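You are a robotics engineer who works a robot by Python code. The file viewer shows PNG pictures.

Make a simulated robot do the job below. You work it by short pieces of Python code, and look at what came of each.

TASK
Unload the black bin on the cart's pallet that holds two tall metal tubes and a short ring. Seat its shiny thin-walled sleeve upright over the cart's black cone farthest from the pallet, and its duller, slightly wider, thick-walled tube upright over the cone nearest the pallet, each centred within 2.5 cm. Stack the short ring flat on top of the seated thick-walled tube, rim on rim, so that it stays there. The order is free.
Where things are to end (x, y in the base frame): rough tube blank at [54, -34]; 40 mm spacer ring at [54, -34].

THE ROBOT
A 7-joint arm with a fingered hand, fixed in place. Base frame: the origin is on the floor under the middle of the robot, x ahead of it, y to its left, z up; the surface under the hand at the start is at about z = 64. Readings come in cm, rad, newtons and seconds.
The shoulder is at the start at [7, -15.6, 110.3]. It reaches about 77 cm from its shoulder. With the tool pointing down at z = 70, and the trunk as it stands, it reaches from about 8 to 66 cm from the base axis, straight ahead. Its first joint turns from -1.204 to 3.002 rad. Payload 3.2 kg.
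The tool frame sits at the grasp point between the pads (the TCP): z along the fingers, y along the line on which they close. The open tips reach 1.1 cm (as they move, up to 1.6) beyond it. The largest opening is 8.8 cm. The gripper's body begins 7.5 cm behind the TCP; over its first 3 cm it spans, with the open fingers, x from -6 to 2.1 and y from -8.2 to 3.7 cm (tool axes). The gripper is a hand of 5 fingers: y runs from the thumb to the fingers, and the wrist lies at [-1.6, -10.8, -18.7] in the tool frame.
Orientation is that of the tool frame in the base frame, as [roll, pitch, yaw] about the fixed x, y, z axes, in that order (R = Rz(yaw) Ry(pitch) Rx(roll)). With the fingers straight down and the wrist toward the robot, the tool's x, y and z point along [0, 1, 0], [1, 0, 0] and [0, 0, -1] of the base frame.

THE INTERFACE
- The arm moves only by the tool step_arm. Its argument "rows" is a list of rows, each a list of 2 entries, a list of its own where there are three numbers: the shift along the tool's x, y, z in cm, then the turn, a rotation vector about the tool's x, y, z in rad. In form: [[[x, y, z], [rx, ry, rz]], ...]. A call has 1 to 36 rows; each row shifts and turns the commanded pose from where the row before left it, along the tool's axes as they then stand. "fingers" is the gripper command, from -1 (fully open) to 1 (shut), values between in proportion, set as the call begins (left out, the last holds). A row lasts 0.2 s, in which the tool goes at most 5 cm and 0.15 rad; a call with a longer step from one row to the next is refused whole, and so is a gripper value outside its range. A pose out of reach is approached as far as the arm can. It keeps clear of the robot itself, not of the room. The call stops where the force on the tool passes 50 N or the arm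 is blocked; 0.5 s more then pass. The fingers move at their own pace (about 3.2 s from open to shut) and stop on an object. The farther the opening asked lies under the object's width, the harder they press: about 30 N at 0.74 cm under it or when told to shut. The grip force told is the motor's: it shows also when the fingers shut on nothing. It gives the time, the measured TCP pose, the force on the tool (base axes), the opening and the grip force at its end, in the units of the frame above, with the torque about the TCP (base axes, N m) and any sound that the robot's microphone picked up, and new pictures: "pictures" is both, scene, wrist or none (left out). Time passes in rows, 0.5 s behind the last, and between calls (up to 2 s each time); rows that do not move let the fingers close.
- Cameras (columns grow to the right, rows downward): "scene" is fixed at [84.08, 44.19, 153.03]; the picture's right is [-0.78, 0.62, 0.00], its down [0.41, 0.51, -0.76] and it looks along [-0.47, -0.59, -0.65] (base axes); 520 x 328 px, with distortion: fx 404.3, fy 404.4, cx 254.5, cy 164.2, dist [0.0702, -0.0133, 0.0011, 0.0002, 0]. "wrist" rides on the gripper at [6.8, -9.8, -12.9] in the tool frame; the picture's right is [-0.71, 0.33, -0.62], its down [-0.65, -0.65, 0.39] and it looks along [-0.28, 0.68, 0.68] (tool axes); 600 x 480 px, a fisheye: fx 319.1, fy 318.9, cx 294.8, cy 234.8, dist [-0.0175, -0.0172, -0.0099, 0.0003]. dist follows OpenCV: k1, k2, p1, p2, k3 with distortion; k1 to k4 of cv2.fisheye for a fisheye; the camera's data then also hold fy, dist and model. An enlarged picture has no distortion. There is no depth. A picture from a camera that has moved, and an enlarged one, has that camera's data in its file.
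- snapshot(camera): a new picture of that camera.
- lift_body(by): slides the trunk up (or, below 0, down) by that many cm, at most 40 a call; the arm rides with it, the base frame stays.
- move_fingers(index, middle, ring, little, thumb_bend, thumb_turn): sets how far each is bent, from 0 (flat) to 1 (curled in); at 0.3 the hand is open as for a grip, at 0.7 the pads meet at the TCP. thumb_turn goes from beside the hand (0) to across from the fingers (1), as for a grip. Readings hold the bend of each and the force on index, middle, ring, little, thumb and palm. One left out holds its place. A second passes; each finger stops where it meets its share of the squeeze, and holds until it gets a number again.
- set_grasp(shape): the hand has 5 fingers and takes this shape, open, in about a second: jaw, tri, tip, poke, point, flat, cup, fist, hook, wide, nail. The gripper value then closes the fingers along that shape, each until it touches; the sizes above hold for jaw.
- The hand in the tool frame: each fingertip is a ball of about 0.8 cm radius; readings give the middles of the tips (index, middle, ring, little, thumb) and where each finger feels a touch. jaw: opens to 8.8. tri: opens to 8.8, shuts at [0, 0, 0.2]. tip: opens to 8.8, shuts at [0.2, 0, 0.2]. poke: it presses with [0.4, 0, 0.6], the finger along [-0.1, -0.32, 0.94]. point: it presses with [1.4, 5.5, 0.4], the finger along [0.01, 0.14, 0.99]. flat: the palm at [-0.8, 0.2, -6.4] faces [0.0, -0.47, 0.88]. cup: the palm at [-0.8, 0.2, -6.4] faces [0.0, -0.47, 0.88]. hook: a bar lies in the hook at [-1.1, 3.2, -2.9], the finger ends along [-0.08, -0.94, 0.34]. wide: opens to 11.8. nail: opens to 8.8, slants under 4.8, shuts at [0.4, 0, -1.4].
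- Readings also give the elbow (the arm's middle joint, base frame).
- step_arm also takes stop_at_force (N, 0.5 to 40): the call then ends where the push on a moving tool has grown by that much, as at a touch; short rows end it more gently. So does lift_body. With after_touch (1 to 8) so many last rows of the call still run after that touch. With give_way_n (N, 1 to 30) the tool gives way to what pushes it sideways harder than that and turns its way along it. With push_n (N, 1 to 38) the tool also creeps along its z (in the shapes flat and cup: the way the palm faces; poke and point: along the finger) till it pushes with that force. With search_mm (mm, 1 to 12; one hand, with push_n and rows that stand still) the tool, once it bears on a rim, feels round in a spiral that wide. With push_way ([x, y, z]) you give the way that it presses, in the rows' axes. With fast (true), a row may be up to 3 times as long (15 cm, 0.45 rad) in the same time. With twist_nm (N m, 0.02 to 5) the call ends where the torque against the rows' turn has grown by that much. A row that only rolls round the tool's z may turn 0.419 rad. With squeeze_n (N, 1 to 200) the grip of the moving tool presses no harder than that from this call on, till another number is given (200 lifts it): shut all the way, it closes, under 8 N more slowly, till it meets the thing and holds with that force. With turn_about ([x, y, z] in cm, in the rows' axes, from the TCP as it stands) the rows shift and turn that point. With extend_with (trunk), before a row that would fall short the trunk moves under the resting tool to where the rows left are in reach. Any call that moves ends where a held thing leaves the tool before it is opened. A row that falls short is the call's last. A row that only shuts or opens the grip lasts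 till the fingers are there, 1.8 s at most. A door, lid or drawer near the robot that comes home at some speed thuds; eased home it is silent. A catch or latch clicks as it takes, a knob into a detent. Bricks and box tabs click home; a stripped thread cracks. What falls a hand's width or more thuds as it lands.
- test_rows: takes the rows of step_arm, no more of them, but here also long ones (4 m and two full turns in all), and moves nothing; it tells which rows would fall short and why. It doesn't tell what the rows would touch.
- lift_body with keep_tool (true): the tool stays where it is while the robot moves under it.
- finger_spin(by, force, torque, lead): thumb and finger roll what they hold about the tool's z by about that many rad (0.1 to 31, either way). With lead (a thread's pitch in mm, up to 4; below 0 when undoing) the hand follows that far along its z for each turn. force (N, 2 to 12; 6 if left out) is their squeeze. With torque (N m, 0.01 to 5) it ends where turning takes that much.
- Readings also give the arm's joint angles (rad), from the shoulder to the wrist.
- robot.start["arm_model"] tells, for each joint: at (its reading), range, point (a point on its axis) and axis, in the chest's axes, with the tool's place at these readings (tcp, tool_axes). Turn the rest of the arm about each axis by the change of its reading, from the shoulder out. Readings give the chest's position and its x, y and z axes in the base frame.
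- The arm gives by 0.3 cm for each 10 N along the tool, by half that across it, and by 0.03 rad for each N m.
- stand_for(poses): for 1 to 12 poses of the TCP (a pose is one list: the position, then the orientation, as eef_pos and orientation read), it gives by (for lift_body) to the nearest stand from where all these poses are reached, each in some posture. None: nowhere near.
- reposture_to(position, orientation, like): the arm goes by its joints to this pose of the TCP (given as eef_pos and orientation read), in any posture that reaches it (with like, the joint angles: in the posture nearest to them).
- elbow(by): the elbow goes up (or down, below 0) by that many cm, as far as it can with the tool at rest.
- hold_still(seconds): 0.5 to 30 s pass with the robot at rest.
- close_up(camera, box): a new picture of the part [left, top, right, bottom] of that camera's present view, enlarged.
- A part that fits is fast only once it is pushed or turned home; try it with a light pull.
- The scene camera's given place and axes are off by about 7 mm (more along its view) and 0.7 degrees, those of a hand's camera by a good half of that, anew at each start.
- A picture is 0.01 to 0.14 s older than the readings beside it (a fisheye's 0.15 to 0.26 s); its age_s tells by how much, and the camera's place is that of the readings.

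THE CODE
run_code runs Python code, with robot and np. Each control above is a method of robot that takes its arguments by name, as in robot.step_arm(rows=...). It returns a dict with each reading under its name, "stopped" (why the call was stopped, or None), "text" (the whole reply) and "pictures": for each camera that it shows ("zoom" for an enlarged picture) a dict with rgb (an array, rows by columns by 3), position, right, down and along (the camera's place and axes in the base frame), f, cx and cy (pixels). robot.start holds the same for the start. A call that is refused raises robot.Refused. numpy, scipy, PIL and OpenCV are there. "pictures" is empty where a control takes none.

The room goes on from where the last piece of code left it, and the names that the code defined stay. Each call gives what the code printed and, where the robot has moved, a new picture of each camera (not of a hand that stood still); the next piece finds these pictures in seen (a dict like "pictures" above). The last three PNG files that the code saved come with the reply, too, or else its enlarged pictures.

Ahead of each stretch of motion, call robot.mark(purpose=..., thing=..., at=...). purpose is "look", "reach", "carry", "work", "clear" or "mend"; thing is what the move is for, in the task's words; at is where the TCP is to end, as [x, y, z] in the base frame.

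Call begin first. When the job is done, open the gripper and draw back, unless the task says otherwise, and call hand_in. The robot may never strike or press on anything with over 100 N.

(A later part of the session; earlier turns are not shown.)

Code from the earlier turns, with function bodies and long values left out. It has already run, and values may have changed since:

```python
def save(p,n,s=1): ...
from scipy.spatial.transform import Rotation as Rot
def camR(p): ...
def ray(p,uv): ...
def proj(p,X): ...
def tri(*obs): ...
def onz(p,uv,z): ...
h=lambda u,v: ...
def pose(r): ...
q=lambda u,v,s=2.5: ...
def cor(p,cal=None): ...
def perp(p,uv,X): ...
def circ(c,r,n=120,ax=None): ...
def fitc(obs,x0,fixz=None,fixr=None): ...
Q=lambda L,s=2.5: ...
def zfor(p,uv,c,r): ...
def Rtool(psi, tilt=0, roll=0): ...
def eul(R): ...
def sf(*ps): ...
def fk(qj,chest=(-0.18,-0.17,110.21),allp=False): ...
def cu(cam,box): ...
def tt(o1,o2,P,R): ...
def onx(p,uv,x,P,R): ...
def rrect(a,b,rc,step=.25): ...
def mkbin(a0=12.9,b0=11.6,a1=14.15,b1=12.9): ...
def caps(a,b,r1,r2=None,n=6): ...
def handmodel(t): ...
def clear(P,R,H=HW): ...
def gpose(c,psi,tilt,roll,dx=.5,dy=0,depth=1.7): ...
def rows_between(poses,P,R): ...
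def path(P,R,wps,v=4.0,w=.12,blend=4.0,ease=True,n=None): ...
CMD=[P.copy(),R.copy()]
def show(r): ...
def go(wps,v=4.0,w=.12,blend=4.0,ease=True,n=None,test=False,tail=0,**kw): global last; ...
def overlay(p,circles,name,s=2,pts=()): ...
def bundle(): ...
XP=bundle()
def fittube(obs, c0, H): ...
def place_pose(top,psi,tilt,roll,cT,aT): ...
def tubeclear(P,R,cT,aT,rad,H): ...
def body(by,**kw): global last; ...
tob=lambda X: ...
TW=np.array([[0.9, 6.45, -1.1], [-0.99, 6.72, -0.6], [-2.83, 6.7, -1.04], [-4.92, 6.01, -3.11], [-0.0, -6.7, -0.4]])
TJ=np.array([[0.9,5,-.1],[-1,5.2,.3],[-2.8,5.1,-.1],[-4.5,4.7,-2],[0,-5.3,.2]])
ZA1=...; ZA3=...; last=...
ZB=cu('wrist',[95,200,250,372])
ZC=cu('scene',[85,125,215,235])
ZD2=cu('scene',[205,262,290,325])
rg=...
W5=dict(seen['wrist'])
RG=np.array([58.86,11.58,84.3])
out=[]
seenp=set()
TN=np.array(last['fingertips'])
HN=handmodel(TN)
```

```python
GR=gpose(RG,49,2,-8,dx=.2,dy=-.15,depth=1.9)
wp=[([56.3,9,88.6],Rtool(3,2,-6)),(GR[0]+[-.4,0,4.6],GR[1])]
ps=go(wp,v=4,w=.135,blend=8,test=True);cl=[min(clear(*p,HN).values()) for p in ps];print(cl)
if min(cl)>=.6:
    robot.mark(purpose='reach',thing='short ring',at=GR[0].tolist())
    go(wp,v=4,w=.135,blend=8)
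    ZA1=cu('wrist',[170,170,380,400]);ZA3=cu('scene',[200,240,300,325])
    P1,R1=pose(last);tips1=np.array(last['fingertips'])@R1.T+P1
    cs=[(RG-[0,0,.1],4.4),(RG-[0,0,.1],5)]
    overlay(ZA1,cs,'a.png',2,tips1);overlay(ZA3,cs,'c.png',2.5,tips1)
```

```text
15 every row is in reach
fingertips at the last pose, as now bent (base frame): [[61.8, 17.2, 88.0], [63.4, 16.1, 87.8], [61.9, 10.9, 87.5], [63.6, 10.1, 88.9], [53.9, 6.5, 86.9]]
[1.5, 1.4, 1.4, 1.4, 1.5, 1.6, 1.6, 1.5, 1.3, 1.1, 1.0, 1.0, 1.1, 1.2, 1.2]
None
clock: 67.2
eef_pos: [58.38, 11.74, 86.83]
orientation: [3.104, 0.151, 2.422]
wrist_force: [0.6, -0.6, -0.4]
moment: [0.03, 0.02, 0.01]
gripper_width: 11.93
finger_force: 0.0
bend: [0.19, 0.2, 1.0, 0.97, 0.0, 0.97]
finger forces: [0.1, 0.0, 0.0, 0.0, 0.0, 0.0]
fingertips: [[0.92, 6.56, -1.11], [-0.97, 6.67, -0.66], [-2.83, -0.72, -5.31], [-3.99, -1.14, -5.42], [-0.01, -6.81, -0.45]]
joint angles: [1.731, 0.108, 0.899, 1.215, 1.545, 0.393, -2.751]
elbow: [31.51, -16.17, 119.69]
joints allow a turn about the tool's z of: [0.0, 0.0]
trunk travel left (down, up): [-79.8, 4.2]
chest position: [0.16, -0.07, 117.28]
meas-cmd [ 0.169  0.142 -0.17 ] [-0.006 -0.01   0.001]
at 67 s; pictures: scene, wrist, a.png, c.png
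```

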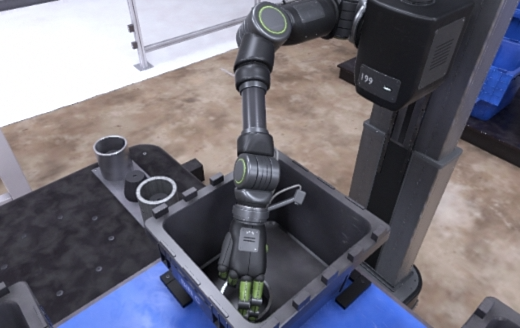

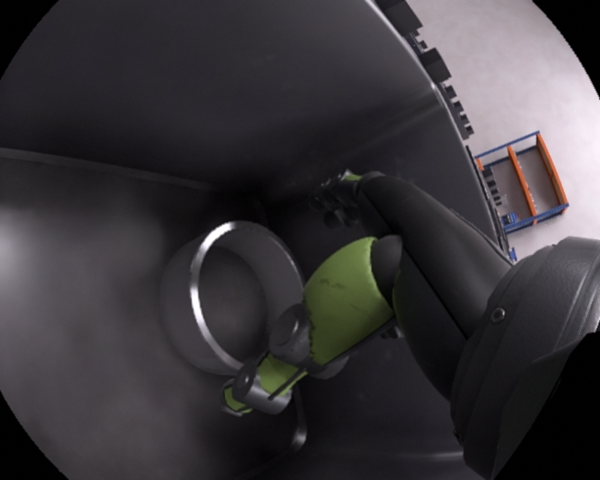

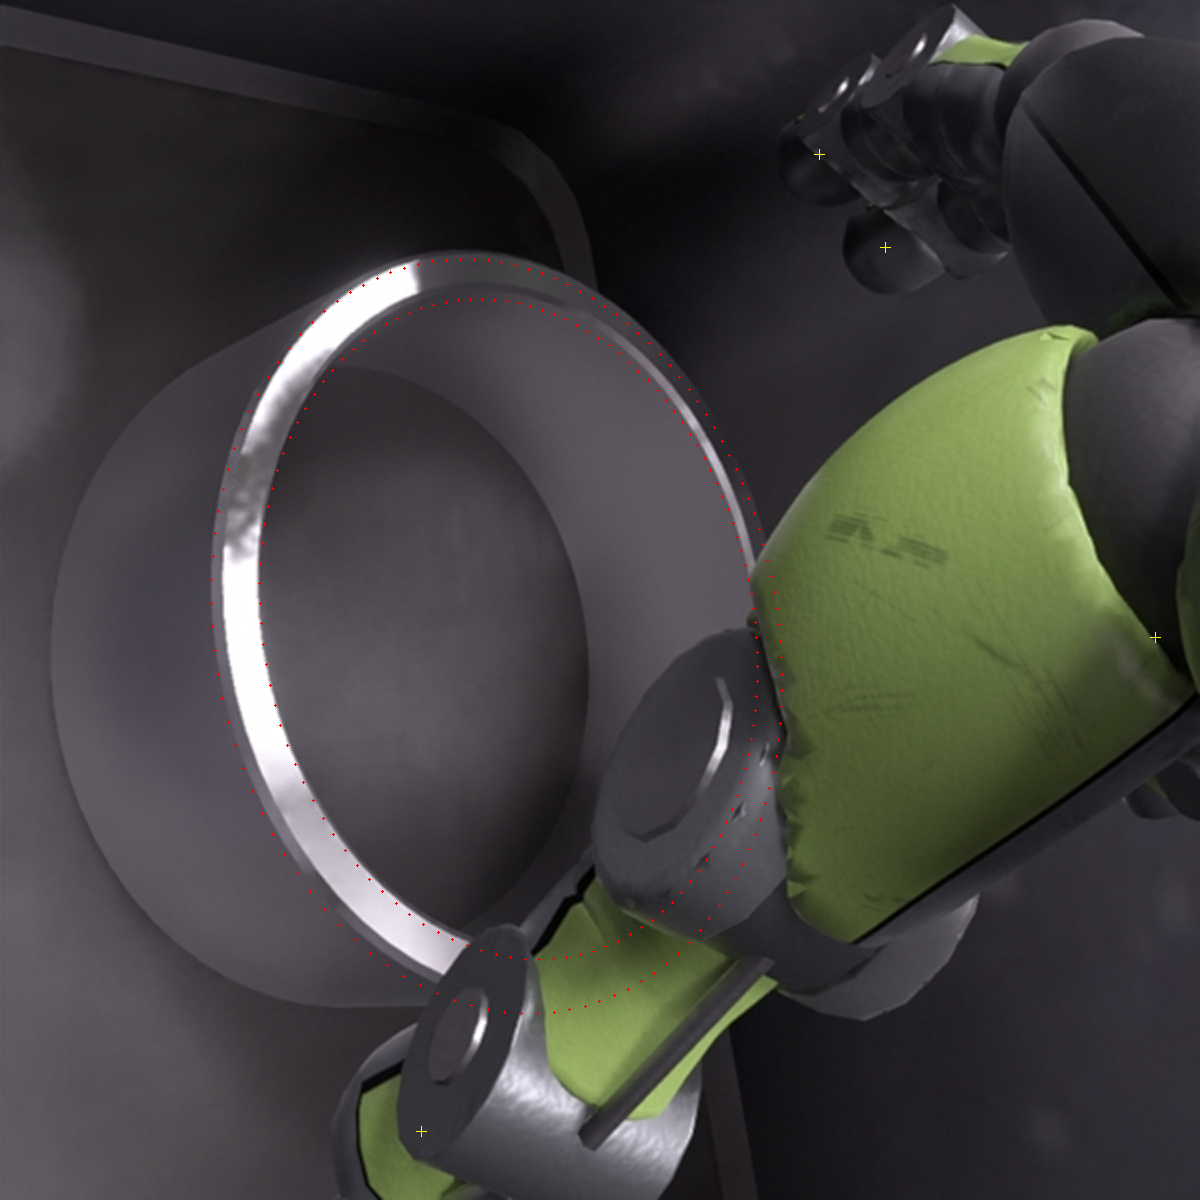

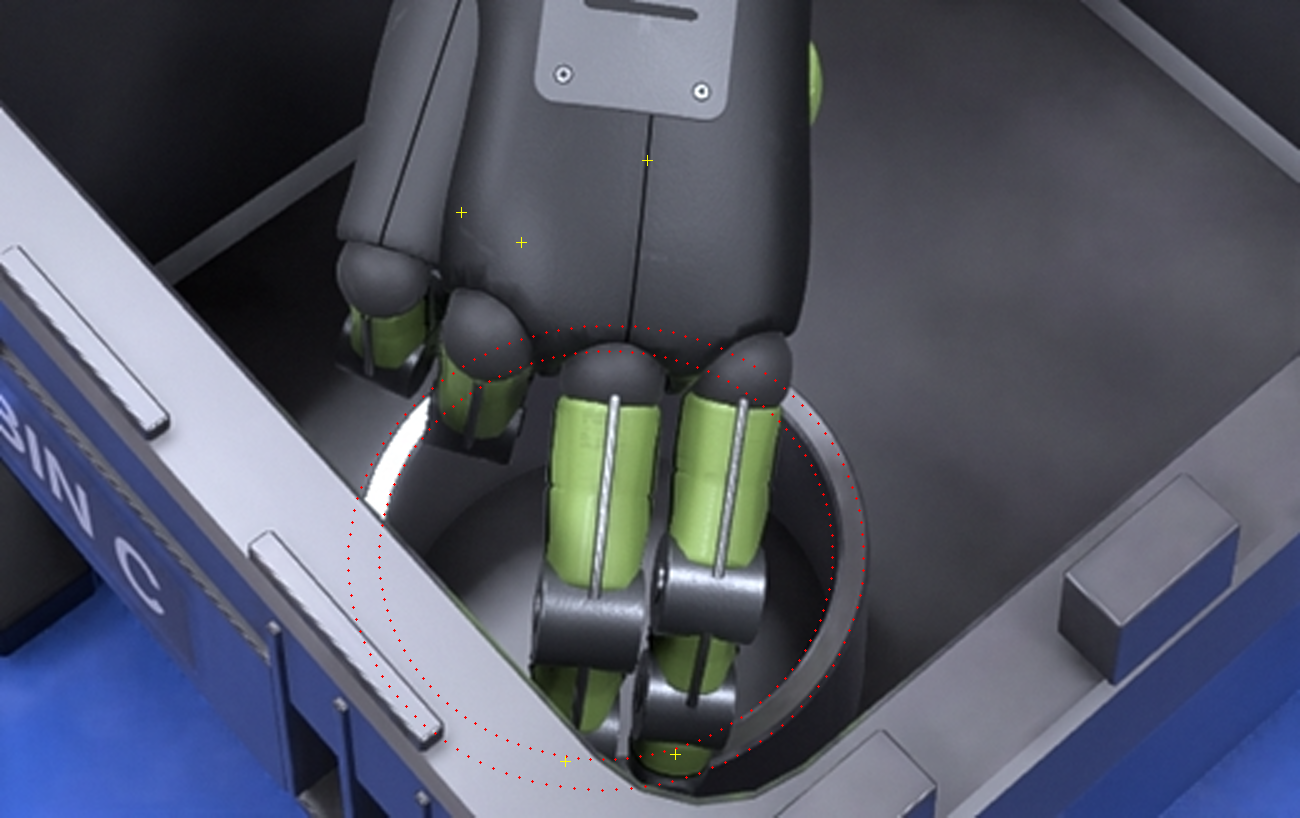

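```python
print(fitc([(ZA1,Q([(475,291),(259,570),(751,578),(472,936),(330,815)],2))],[59,12,84.3,4.4],fixr=4.4))
wp=[(GR[0]+[-.12,-.02,3],GR[1]),(GR[0]+[-.1,-.02,.05],GR[1])]
ps=path(*CMD,wp,v=1.2,blend=.6);tr=robot.test_rows(rows=rows_between(ps,*CMD))['text'];print(tr)
if tr.startswith('every'):
    robot.mark(purpose='reach',thing='short ring',at=GR[0].tolist())
    go(wp,v=1.2,blend=.6,stop_at_force=5,squeeze_n=18)
    if not last['stopped']:
        last=robot.move_fingers(index=.42,middle=.42,thumb_bend=.42);show(last)
    ZG2=cu('wrist',[165,185,385,405]);save(ZG2,'b.png',2)
```

```text
(array([58.848, 11.693, 84.265,  4.4  ]), 0.013)
every row is in reach
fingertips at the last pose, as now bent (base frame): [[62.2, 17.2, 83.5], [63.8, 16.0, 83.3], [59.6, 9.6, 87.9], [60.2, 8.5, 88.1], [54.2, 6.5, 82.4]]
None
clock: 69.5
eef_pos: [58.7, 11.54, 82.11]
orientation: [3.105, 0.148, 2.421]
wrist_force: [-0.9, 0.4, 0.1]
moment: [-0.02, 0.02, 0.01]
gripper_width: 11.93
finger_force: 0.1
bend: [0.19, 0.2, 1.0, 1.0, 0.0, 0.97]
finger forces: [0.0, 0.1, 0.0, 0.1, 0.0, 0.0]
fingertips: [[0.92, 6.56, -1.11], [-0.97, 6.67, -0.66], [-2.83, -0.72, -5.31], [-4.18, -0.79, -5.67], [-0.01, -6.81, -0.45]]
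joint angles: [1.604, 0.056, 0.874, 1.082, 1.529, 0.335, -2.779]
elbow: [31.99, -15.02, 116.47]
joints allow a turn about the tool's z of: [0.0, 0.0]
trunk travel left (down, up): [-79.8, 4.2]
chest position: [0.17, -0.08, 117.28]
meas-cmd [ 0.189 -0.038 -0.34 ] [-0.005 -0.007  0.   ]
None
clock: 70.5
eef_pos: [58.73, 11.69, 82.38]
orientation: [3.099, 0.149, 2.419]
wrist_force: [-0.4, 0.1, 1.9]
mean force: [-0.43, -0.45, 0.51]
moment: [0.1, -0.11, -0.01]
gripper_width: 10.51
finger_force: 8.9
bend: [0.2, 0.27, 1.0, 1.0, 0.2, 0.96]
finger forces: [4.1, 4.8, 0.0, 0.1, 9.8, 0.1]
fingertips: [[1.1, 6.3, -0.82], [-1.02, 5.66, -0.06], [-2.83, -0.72, -5.31], [-4.18, -0.79, -5.67], [0.24, -5.66, 0.12]]
touch: [[0.96, 5.08, -1.88], [-0.85, 5.25, -0.12], -, -, [0.32, -4.62, -2.37]]
joint angles: [1.606, 0.056, 0.873, 1.084, 1.522, 0.33, -2.772]
elbow: [32.06, -14.82, 116.44]
trunk travel left (down, up): [-79.8, 4.2]
chest position: [0.12, -0.09, 117.29]
at 71 s; pictures: scene, wrist, b.png
```

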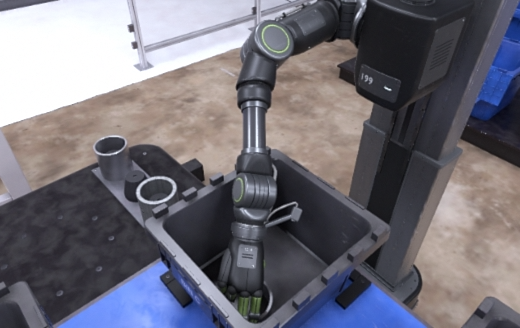

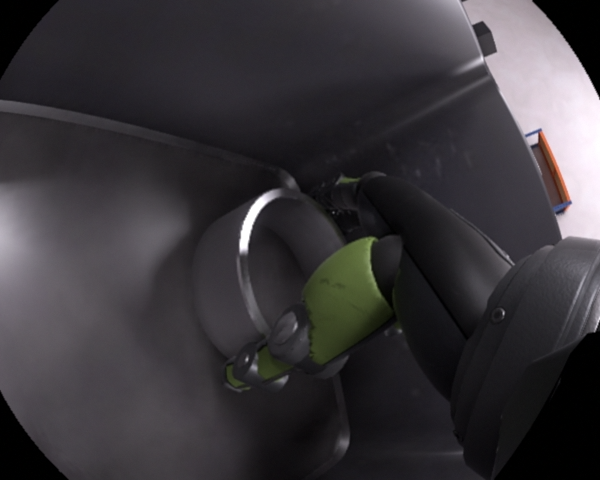

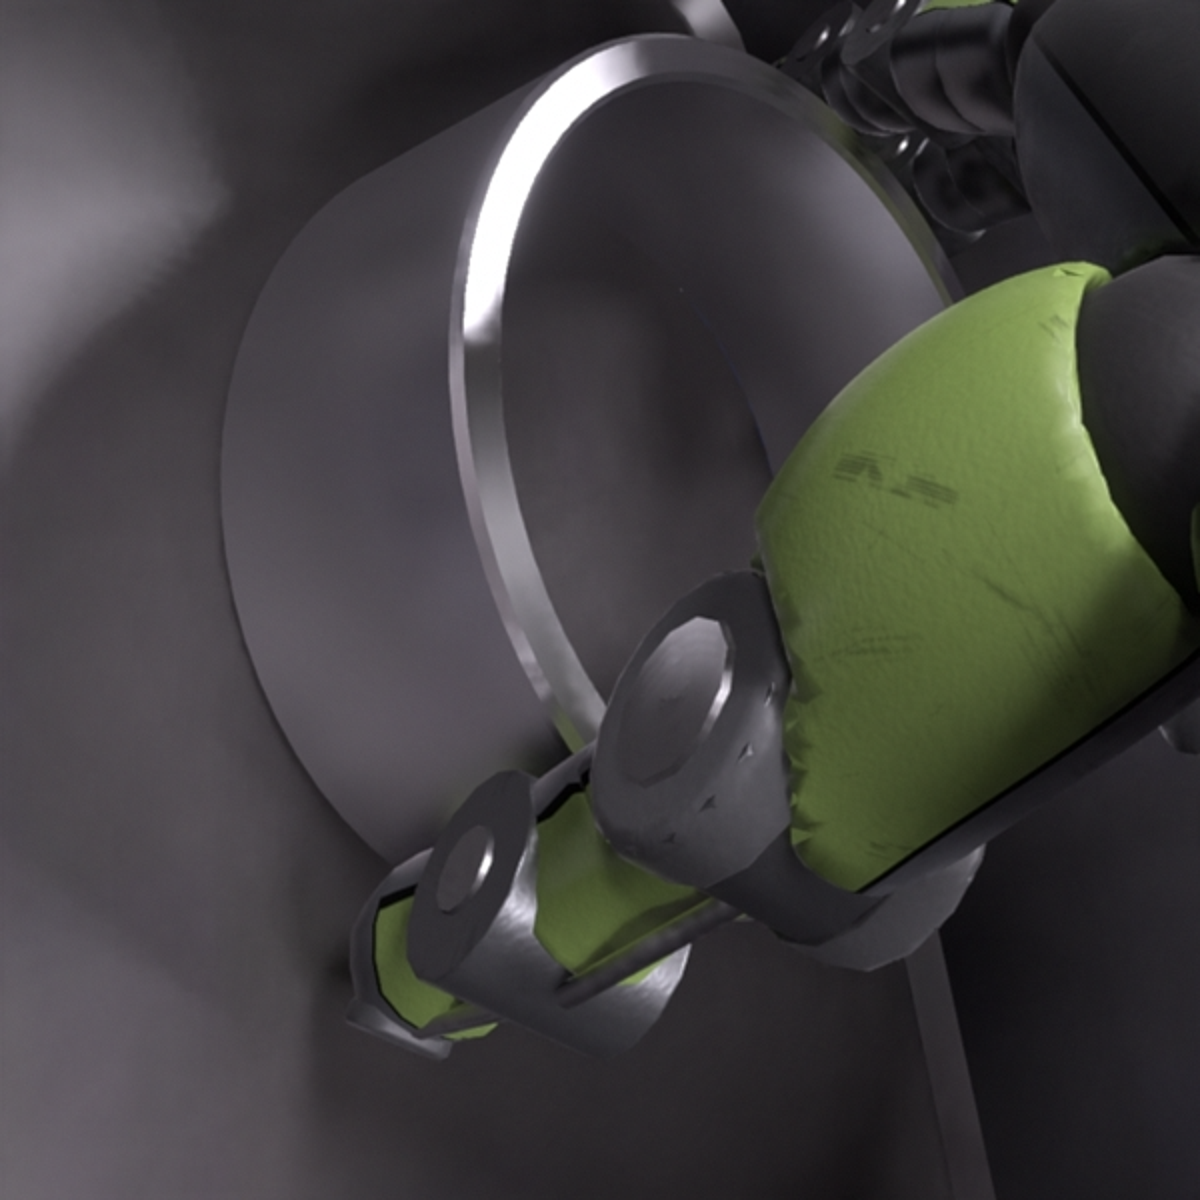

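```python
robot.mark(purpose='carry',thing='short ring',at=[54.6,-33.3,77.7])
CMD[:]=pose(last)
go([(CMD[0]+[-.1,0,1.2],GR[1]),(CMD[0]+[-1.1,-.4,5],Rtool(47,2,-8))],v=1.0,blend=.8)
ZG1=cu('scene',[200,225,310,320]);ZG2=cu('wrist',[165,185,385,405]);save(ZG1,'a.png',2.5);save(ZG2,'b.png',2)
```

```text
None
clock: 72.8
eef_pos: [57.6, 11.28, 87.31]
orientation: [3.108, 0.136, 2.385]
wrist_force: [0.5, -0.3, -1.6]
moment: [0.0, -0.03, 0.0]
gripper_width: 10.47
finger_force: 10.0
bend: [0.21, 0.27, 1.0, 1.0, 0.2, 0.96]
finger forces: [3.6, 5.8, 0.0, 0.0, 9.6, 0.0]
fingertips: [[1.1, 6.2, -0.8], [-1.02, 5.66, -0.06], [-2.83, -0.72, -5.31], [-4.18, -0.79, -5.67], [0.24, -5.66, 0.12]]
touch: [[0.98, 5.13, -1.75], [-0.91, 5.06, -0.21], -, -, [0.29, -4.52, -2.31]]
joint angles: [1.773, 0.126, 0.88, 1.281, 1.492, 0.405, -2.63]
elbow: [31.96, -16.48, 120.59]
joints allow a turn about the tool's z of: [0.0, 0.0]
trunk travel left (down, up): [-79.8, 4.2]
chest position: [0.2, -0.08, 117.28]
meas-cmd [-0.03 -0.01 -0.07] [ 0.001  0.004 -0.001]
at 73 s; pictures: scene, wrist, a.png, b.png
```

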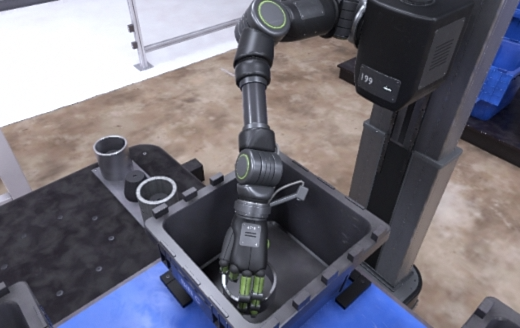

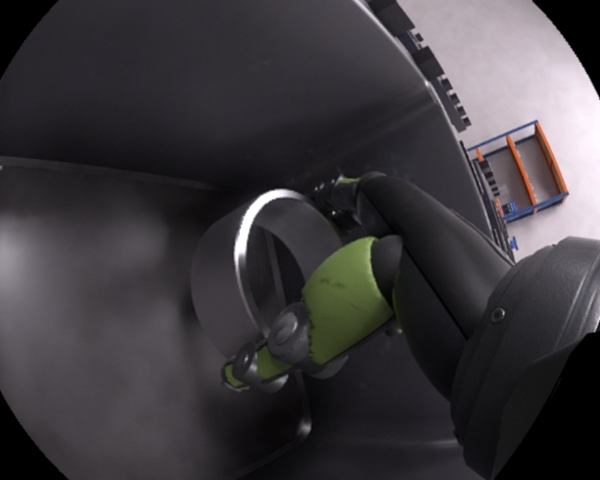

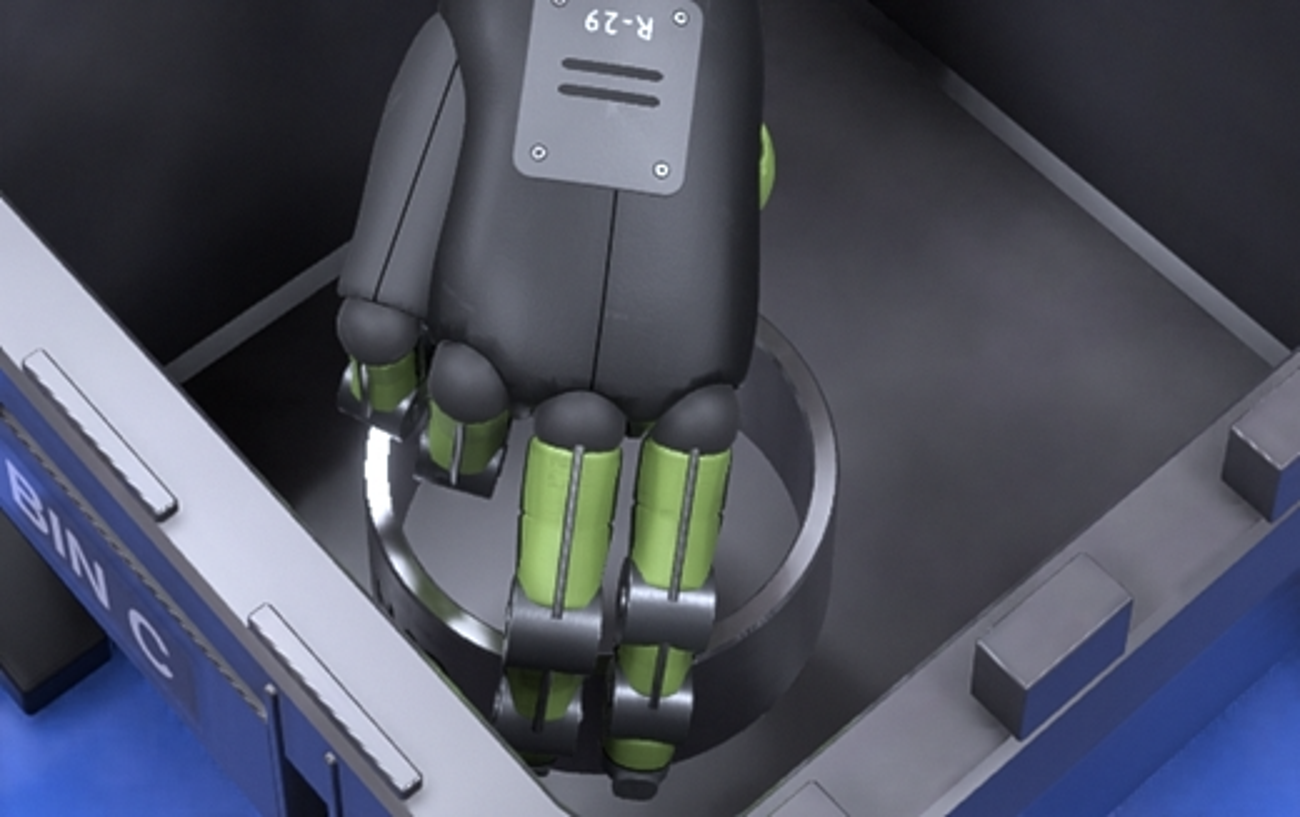

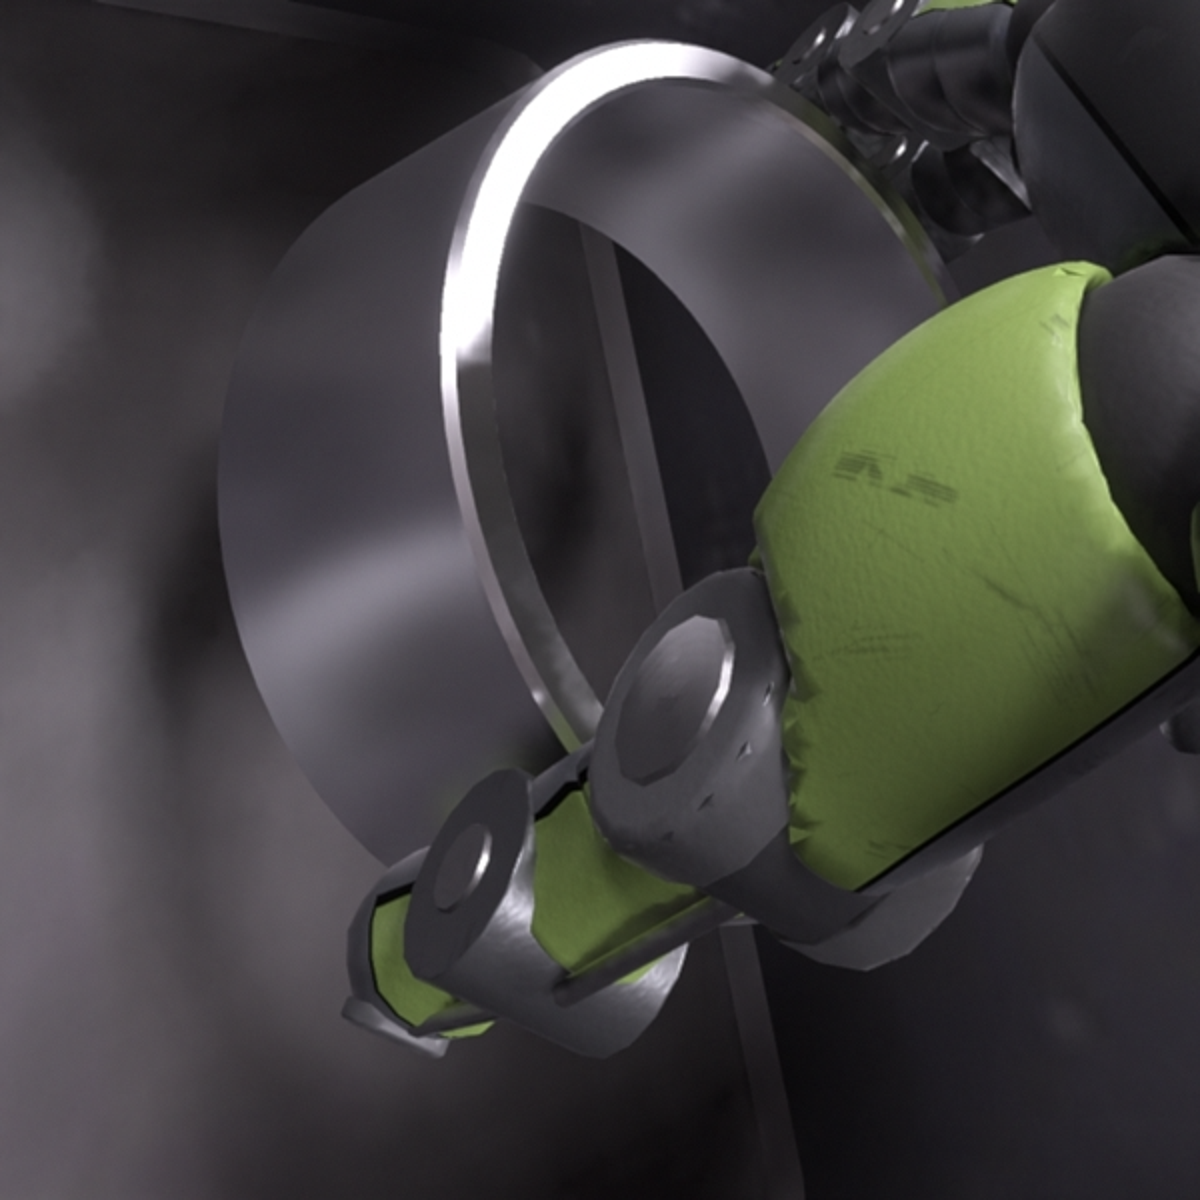

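```python
c,ax,res=fittube([(ZG2,Q([(675,86),(491,375),(943,305),(604,707),(530,580)],2),4.4,.1),(ZG2,Q([(650,39),(439,355),(568,753)],2),5,.1),(ZG2,Q([(520,201),(772,472),(680,295)],2),4.4,3.9),(ZG2,Q([(218,480),(388,865),(270,722)],2),5,3.9)],RG+[-1.1,-.4,5],4)
print(c,ax,res)
Pm,Rm=pose(last);cT=(c-Pm)@Rm;aT=ax@Rm;print(cT,aT,GR[1].T@[0,0,1])
PR=place_pose([54.6,-33.4,79.47],-20,2,-8,cT,aT);print(PR[0],eul(PR[1]))
wp=[([56,10,106],Rtool(35,2,-8)),([54.5,-15,106],Rtool(2,2,-8)),([PR[0][0],PR[0][1]+1,96],PR[1]),(PR[0]+[0,0,2.2],PR[1])]
print(robot.test_rows(rows=rows_between(wp+[PR],*CMD))['text'])
ps=go(wp,v=3.4,blend=4,test=True);HN=handmodel(last['fingertips'])
cl=[min(min(clear(*p,HN).values()),round(tubeclear(*p,cT,aT,5,4),1)) for p in ps];print(np.array(cl))
if min(cl)>1.2 and np.abs(res).max()<.25:
    robot.mark(purpose='carry',thing='short ring',at=PR[0].tolist())
    go(wp,v=3.4,blend=4)
    ZG1=cu('scene',[115,145,200,215]);ZG2=cu('wrist',[125,180,365,410]);save(ZG1,'a.png',2.5);save(ZG2,'b.png',2)
```

```text
[57.932 11.489 89.27 ] [0.009 0.02  1.   ] [-0.011 -0.002  0.042 -0.021  0.047 -0.008 -0.003 -0.01  -0.015 -0.047  0.007 -0.006 -0.039  0.033]
[-0.363  0.444 -1.914] [-0.128  0.054 -0.99 ] [-0.139  0.035 -0.99 ]
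[ 54.321 -33.177  77.504] [3.087087986217781, 0.1285446908978538, 1.2142522815126706]
every row is in reach
fingertips at the last pose, as now bent (base frame): [[60.5, -34.3, 78.5], [59.3, -36.1, 78.1], [52.7, -34.9, 83.1], [52.1, -36.1, 83.7], [49.1, -31.2, 77.1]]
27 every row is in reach
fingertips at the last pose, as now bent (base frame): [[60.6, -34.2, 80.7], [59.4, -36.1, 80.3], [52.7, -34.9, 85.3], [52.2, -36.1, 85.9], [49.1, -31.2, 79.3]]
[ 2.4  2.6  2.9  3.4  3.9  5.1  6.7  7.8  5.5  4.5  4.4  4.3  4.3  4.8  6.5  8.6 11.  13.5 13.4 13.7 13.6 12.8 12.1 12.1 12.7 13.3 13.6]
None
clock: 78.5
eef_pos: [54.42, -33.24, 79.71]
orientation: [3.09, 0.135, 1.213]
wrist_force: [0.6, 1.3, -0.7]
moment: [0.03, -0.02, 0.01]
gripper_width: 10.46
finger_force: 9.5
bend: [0.21, 0.27, 1.0, 1.0, 0.2, 0.96]
finger forces: [3.6, 5.7, 0.0, 0.1, 9.4, 0.0]
fingertips: [[1.1, 6.2, -0.8], [-1.02, 5.66, -0.06], [-2.83, -0.72, -5.31], [-4.18, -0.79, -5.67], [0.24, -5.66, 0.12]]
touch: [[1.06, 5.12, -1.85], [-0.94, 5.11, -0.19], -, -, [0.33, -4.61, -2.36]]
joint angles: [1.871, 0.913, 0.487, 1.562, 0.695, 0.613, -1.473]
elbow: [23.33, -34.38, 119.42]
joints allow a turn about the tool's z of: [1.571, -1.571]
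trunk travel left (down, up): [-79.8, 4.2]
chest position: [0.25, -0.21, 117.27]
meas-cmd [ 0.099 -0.063  0.006] [-0.005  0.005 -0.002]
at 79 s; pictures: scene, wrist, a.png, b.png
```

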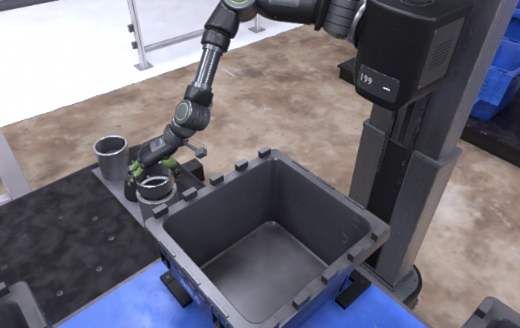

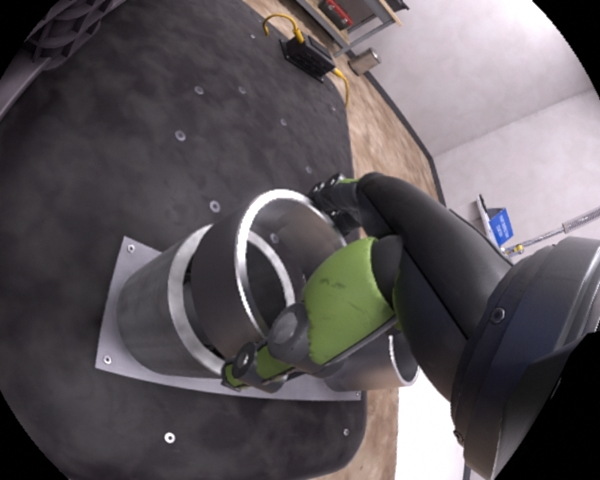

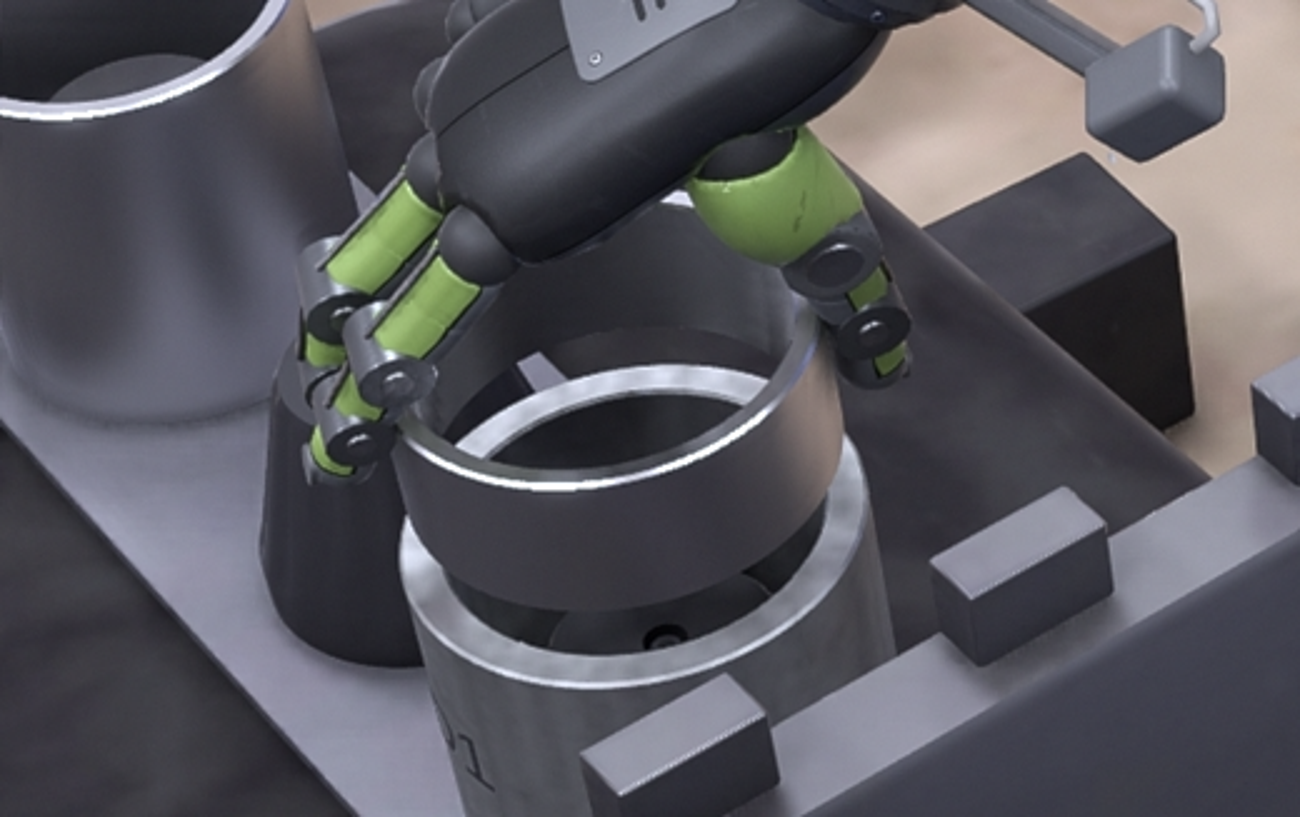

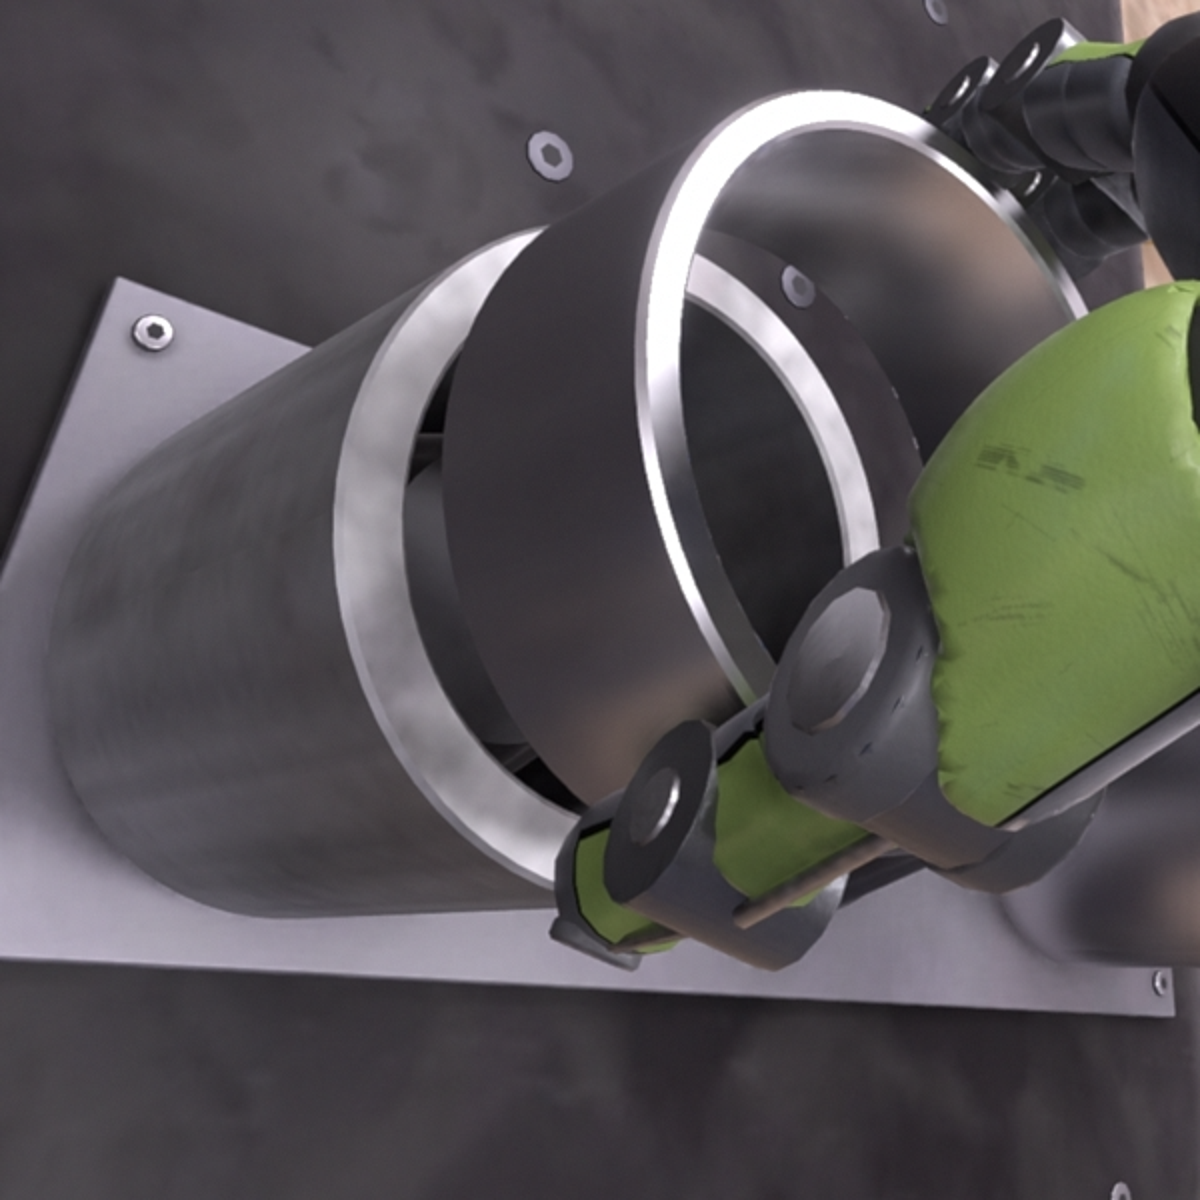

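```python
c,ax,res=fittube([(ZG2,Q([(835,130),(680,380),(1076,320),(777,664),(718,555)],2),4.4,.1),(ZG2,Q([(820,89),(635,365),(746,706)],2),5,.1),(ZG2,Q([(704,230),(924,464),(862,338)],2),4.4,3.9),(ZG2,Q([(443,470),(587,807),(500,690),(500,282)],2),5,3.9)],[54.6,-33.4,81.7],4)
c2,ax2,res2=fittube([(ZG2,Q([(403,530),(686,298),(843,567),(580,816),(460,745),(800,410)],2),4.4,.1),(ZG2,Q([(332,530),(545,226),(879,547),(553,890)],2),5.4,.1),(ZG2,Q([(48,665),(280,918),(120,852)],2),5.4,10.9)],[54.6,-33.4,75.5],11)
b=c-4*ax;d=c2-b
print(c,ax,res,b);print(c2,ax2,res2);print('d',d)
Pm,Rm=pose(last);bT=(b-Pm)@Rm
Rn=Rot.from_rotvec(np.cross(ax,ax2)).as_matrix()@CMD[1]
p1=CMD[0]+CMD[1]@bT-Rn@bT+[d[0],d[1],0]
if np.abs(d[:2]).max()<.6 and np.linalg.norm(np.cross(ax,ax2))<.05:
    robot.mark(purpose='carry',thing='short ring',at=(p1+[0,0,d[2]]).tolist())
    go([(p1-[0,0,.9],Rn),(p1+[0,0,d[2]-.3],Rn)],v=.35,blend=.4,stop_at_force=4,tail=2)
    ZG1=cu('scene',[115,150,200,220]);ZG2=cu('wrist',[125,180,365,410]);save(ZG1,'a.png',2.5);save(ZG2,'b.png',2)
```

```text
[ 54.758 -33.302  81.623] [0.014 0.008 1.   ] [-0.012  0.012  0.14  -0.008  0.009 -0.003  0.008  0.016  0.014 -0.047 -0.041  0.004 -0.007 -0.049 -0.016] [ 54.704 -33.334  77.623]
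[ 54.816 -33.542  75.315] [-0.004 -0.001  1.   ] [-0.011  0.006 -0.03  -0.022  0.208  0.008 -0.012 -0.011  0.023 -0.02  -0.007 -0.006  0.021]
d [ 0.112 -0.208 -2.309]
stopped in row 11: the force on the tool changed by as much as was asked; the commanded pose now lies on the row's line, as far along as the tool got
clock: 81.3
eef_pos: [54.45, -33.46, 77.57]
orientation: [3.081, 0.123, 1.214]
wrist_force: [0.1, -0.1, -1.1]
moment: [0.03, 0.06, 0.01]
gripper_width: 10.42
finger_force: 9.5
bend: [0.21, 0.27, 1.0, 1.0, 0.2, 0.96]
finger forces: [3.7, 5.9, 0.1, 0.1, 9.8, 0.0]
fingertips: [[1.1, 6.2, -0.8], [-1.02, 5.66, -0.06], [-2.83, -0.72, -5.31], [-4.18, -0.79, -5.67], [0.24, -5.66, 0.12]]
touch: [[1.03, 5.09, -1.76], [-0.99, 5.07, -0.17], -, -, [0.39, -4.58, -2.27]]
joint angles: [1.78, 0.892, 0.511, 1.503, 0.618, 0.578, -1.386]
elbow: [24.15, -34.06, 118.26]
joints allow a turn about the tool's z of: [1.571, -1.396]
trunk travel left (down, up): [-79.8, 4.2]
chest position: [0.23, -0.2, 117.27]
stopped in row 11: the force on the tool changed by as much as was asked; the commanded pose now lies on the row's line, as far along as the tool got
meas-cmd [0. 0. 0.] [0. 0. 0.]
at 81 s; pictures: scene, wrist, a.png, b.png
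```

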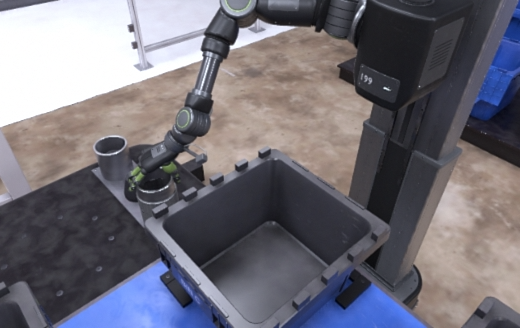

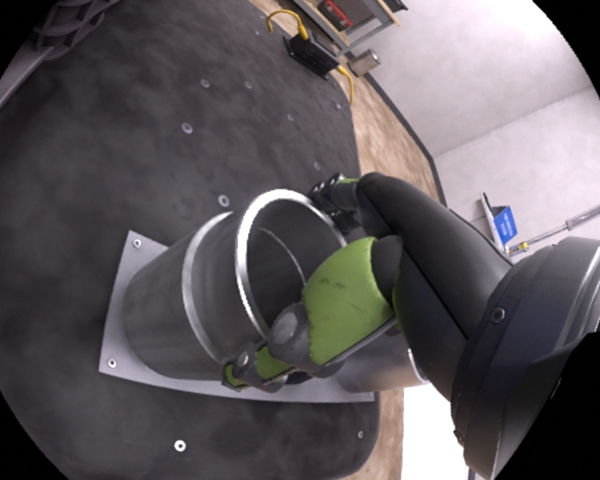

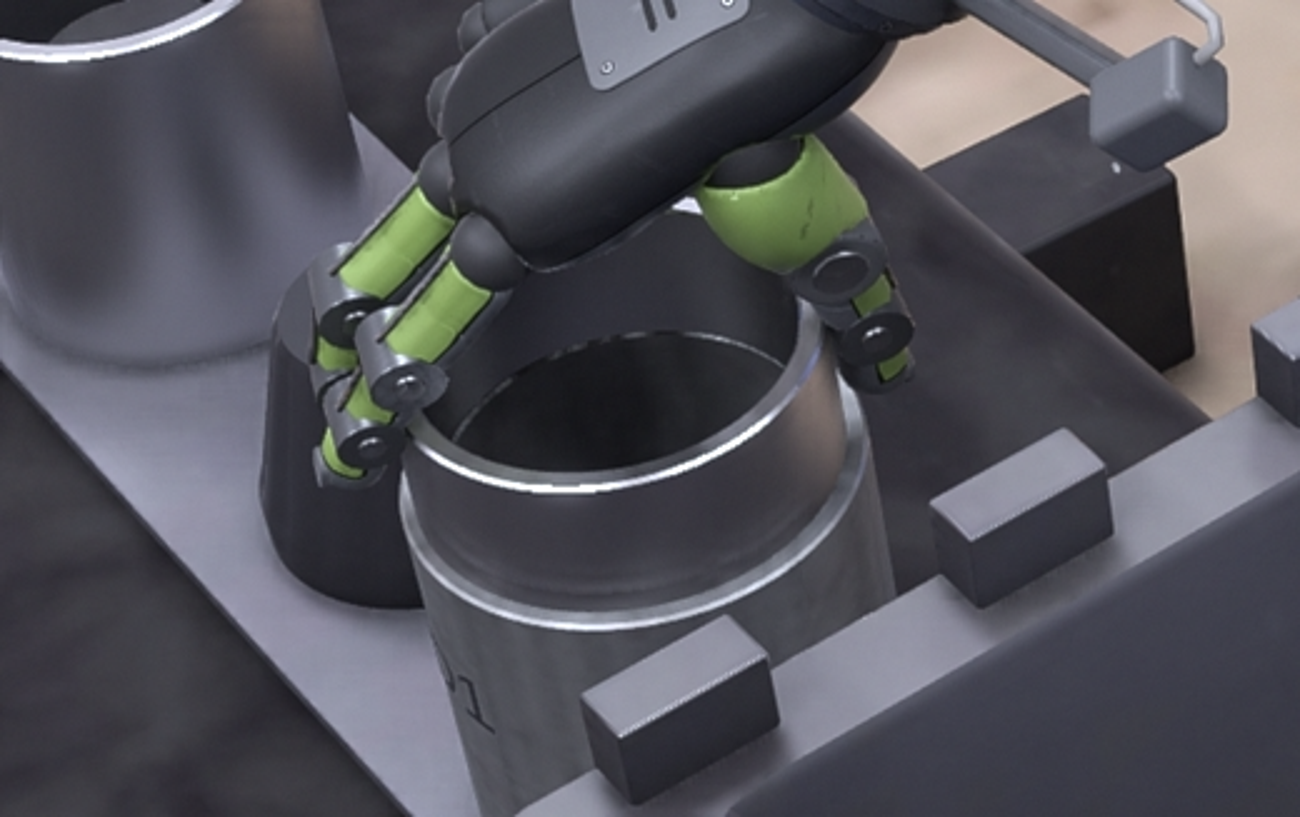

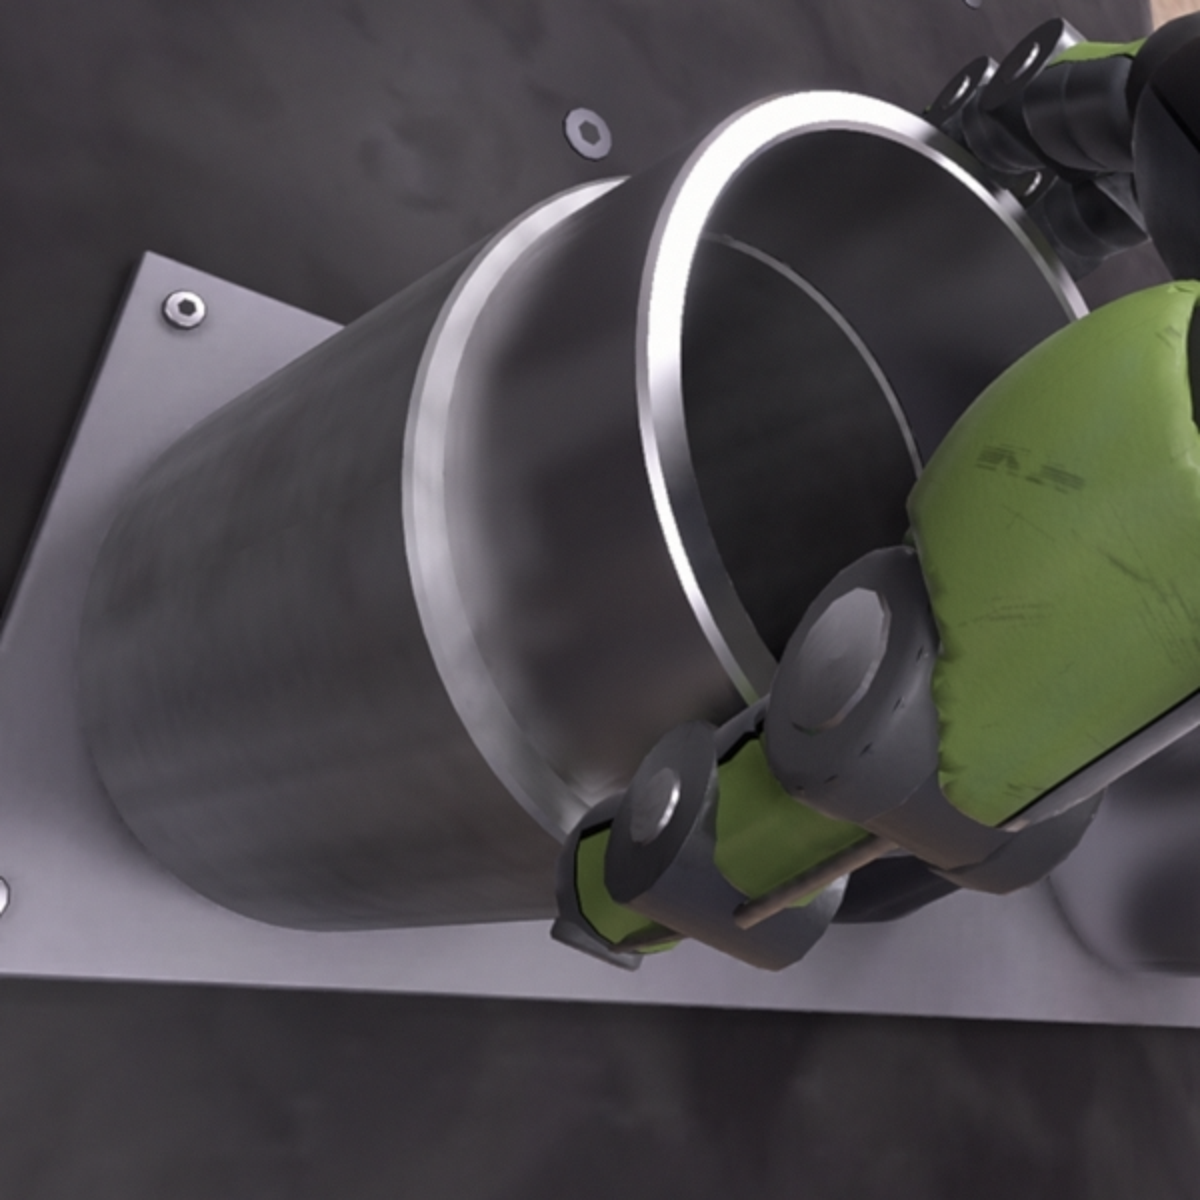

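```python
robot.mark(purpose='clear',thing='short ring',at=(CMD[0]+[-5,0,19]).tolist())
last=robot.move_fingers(index=.1,middle=.14,thumb_bend=0);show(last)
Pm,Rm=pose(last);t=np.array(last['fingertips'])@Rm.T+Pm-(c2+[0,0,4]);rad=np.hypot(t[:,0],t[:,1]);print('tip radii',rad,t[:,2])
if max(last['finger forces'])<.5 and rad[[0,1,4]].min()>6.3:
    go([(CMD[0]+[0,0,8],CMD[1]),(CMD[0]+[-5,0,19],CMD[1])],v=3,blend=2.5,test=True)
ZG2=cu('wrist',[125,180,365,410]);save(ZG2,'b.png',2)
```

```text
None
clock: 82.5
eef_pos: [54.44, -33.48, 77.56]
orientation: [3.079, 0.123, 1.214]
wrist_force: [-0.2, 0.2, 0.4]
mean force: [-0.07, 0.16, -0.2]
moment: [-0.02, 0.0, -0.01]
gripper_width: 11.48
finger_force: 0.1
bend: [0.12, 0.16, 1.0, 1.0, 0.0, 0.97]
finger forces: [0.0, 0.0, 0.0, 0.0, 0.0, 0.0]
fingertips: [[1.05, 7.04, -1.36], [-1.14, 7.12, -0.57], [-2.83, -0.72, -5.31], [-4.18, -0.79, -5.67], [0.18, -5.78, 0.02]]
joint angles: [1.778, 0.894, 0.513, 1.503, 0.613, 0.578, -1.382]
elbow: [23.71, -33.96, 118.2]
trunk travel left (down, up): [-79.8, 4.2]
chest position: [0.21, -0.19, 117.27]
tip radii [6.674 6.783 2.652 3.845 6.141] [-0.099 -0.608  3.807  4.325 -2.155]
at 82 s; pictures: scene, wrist, b.png
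```

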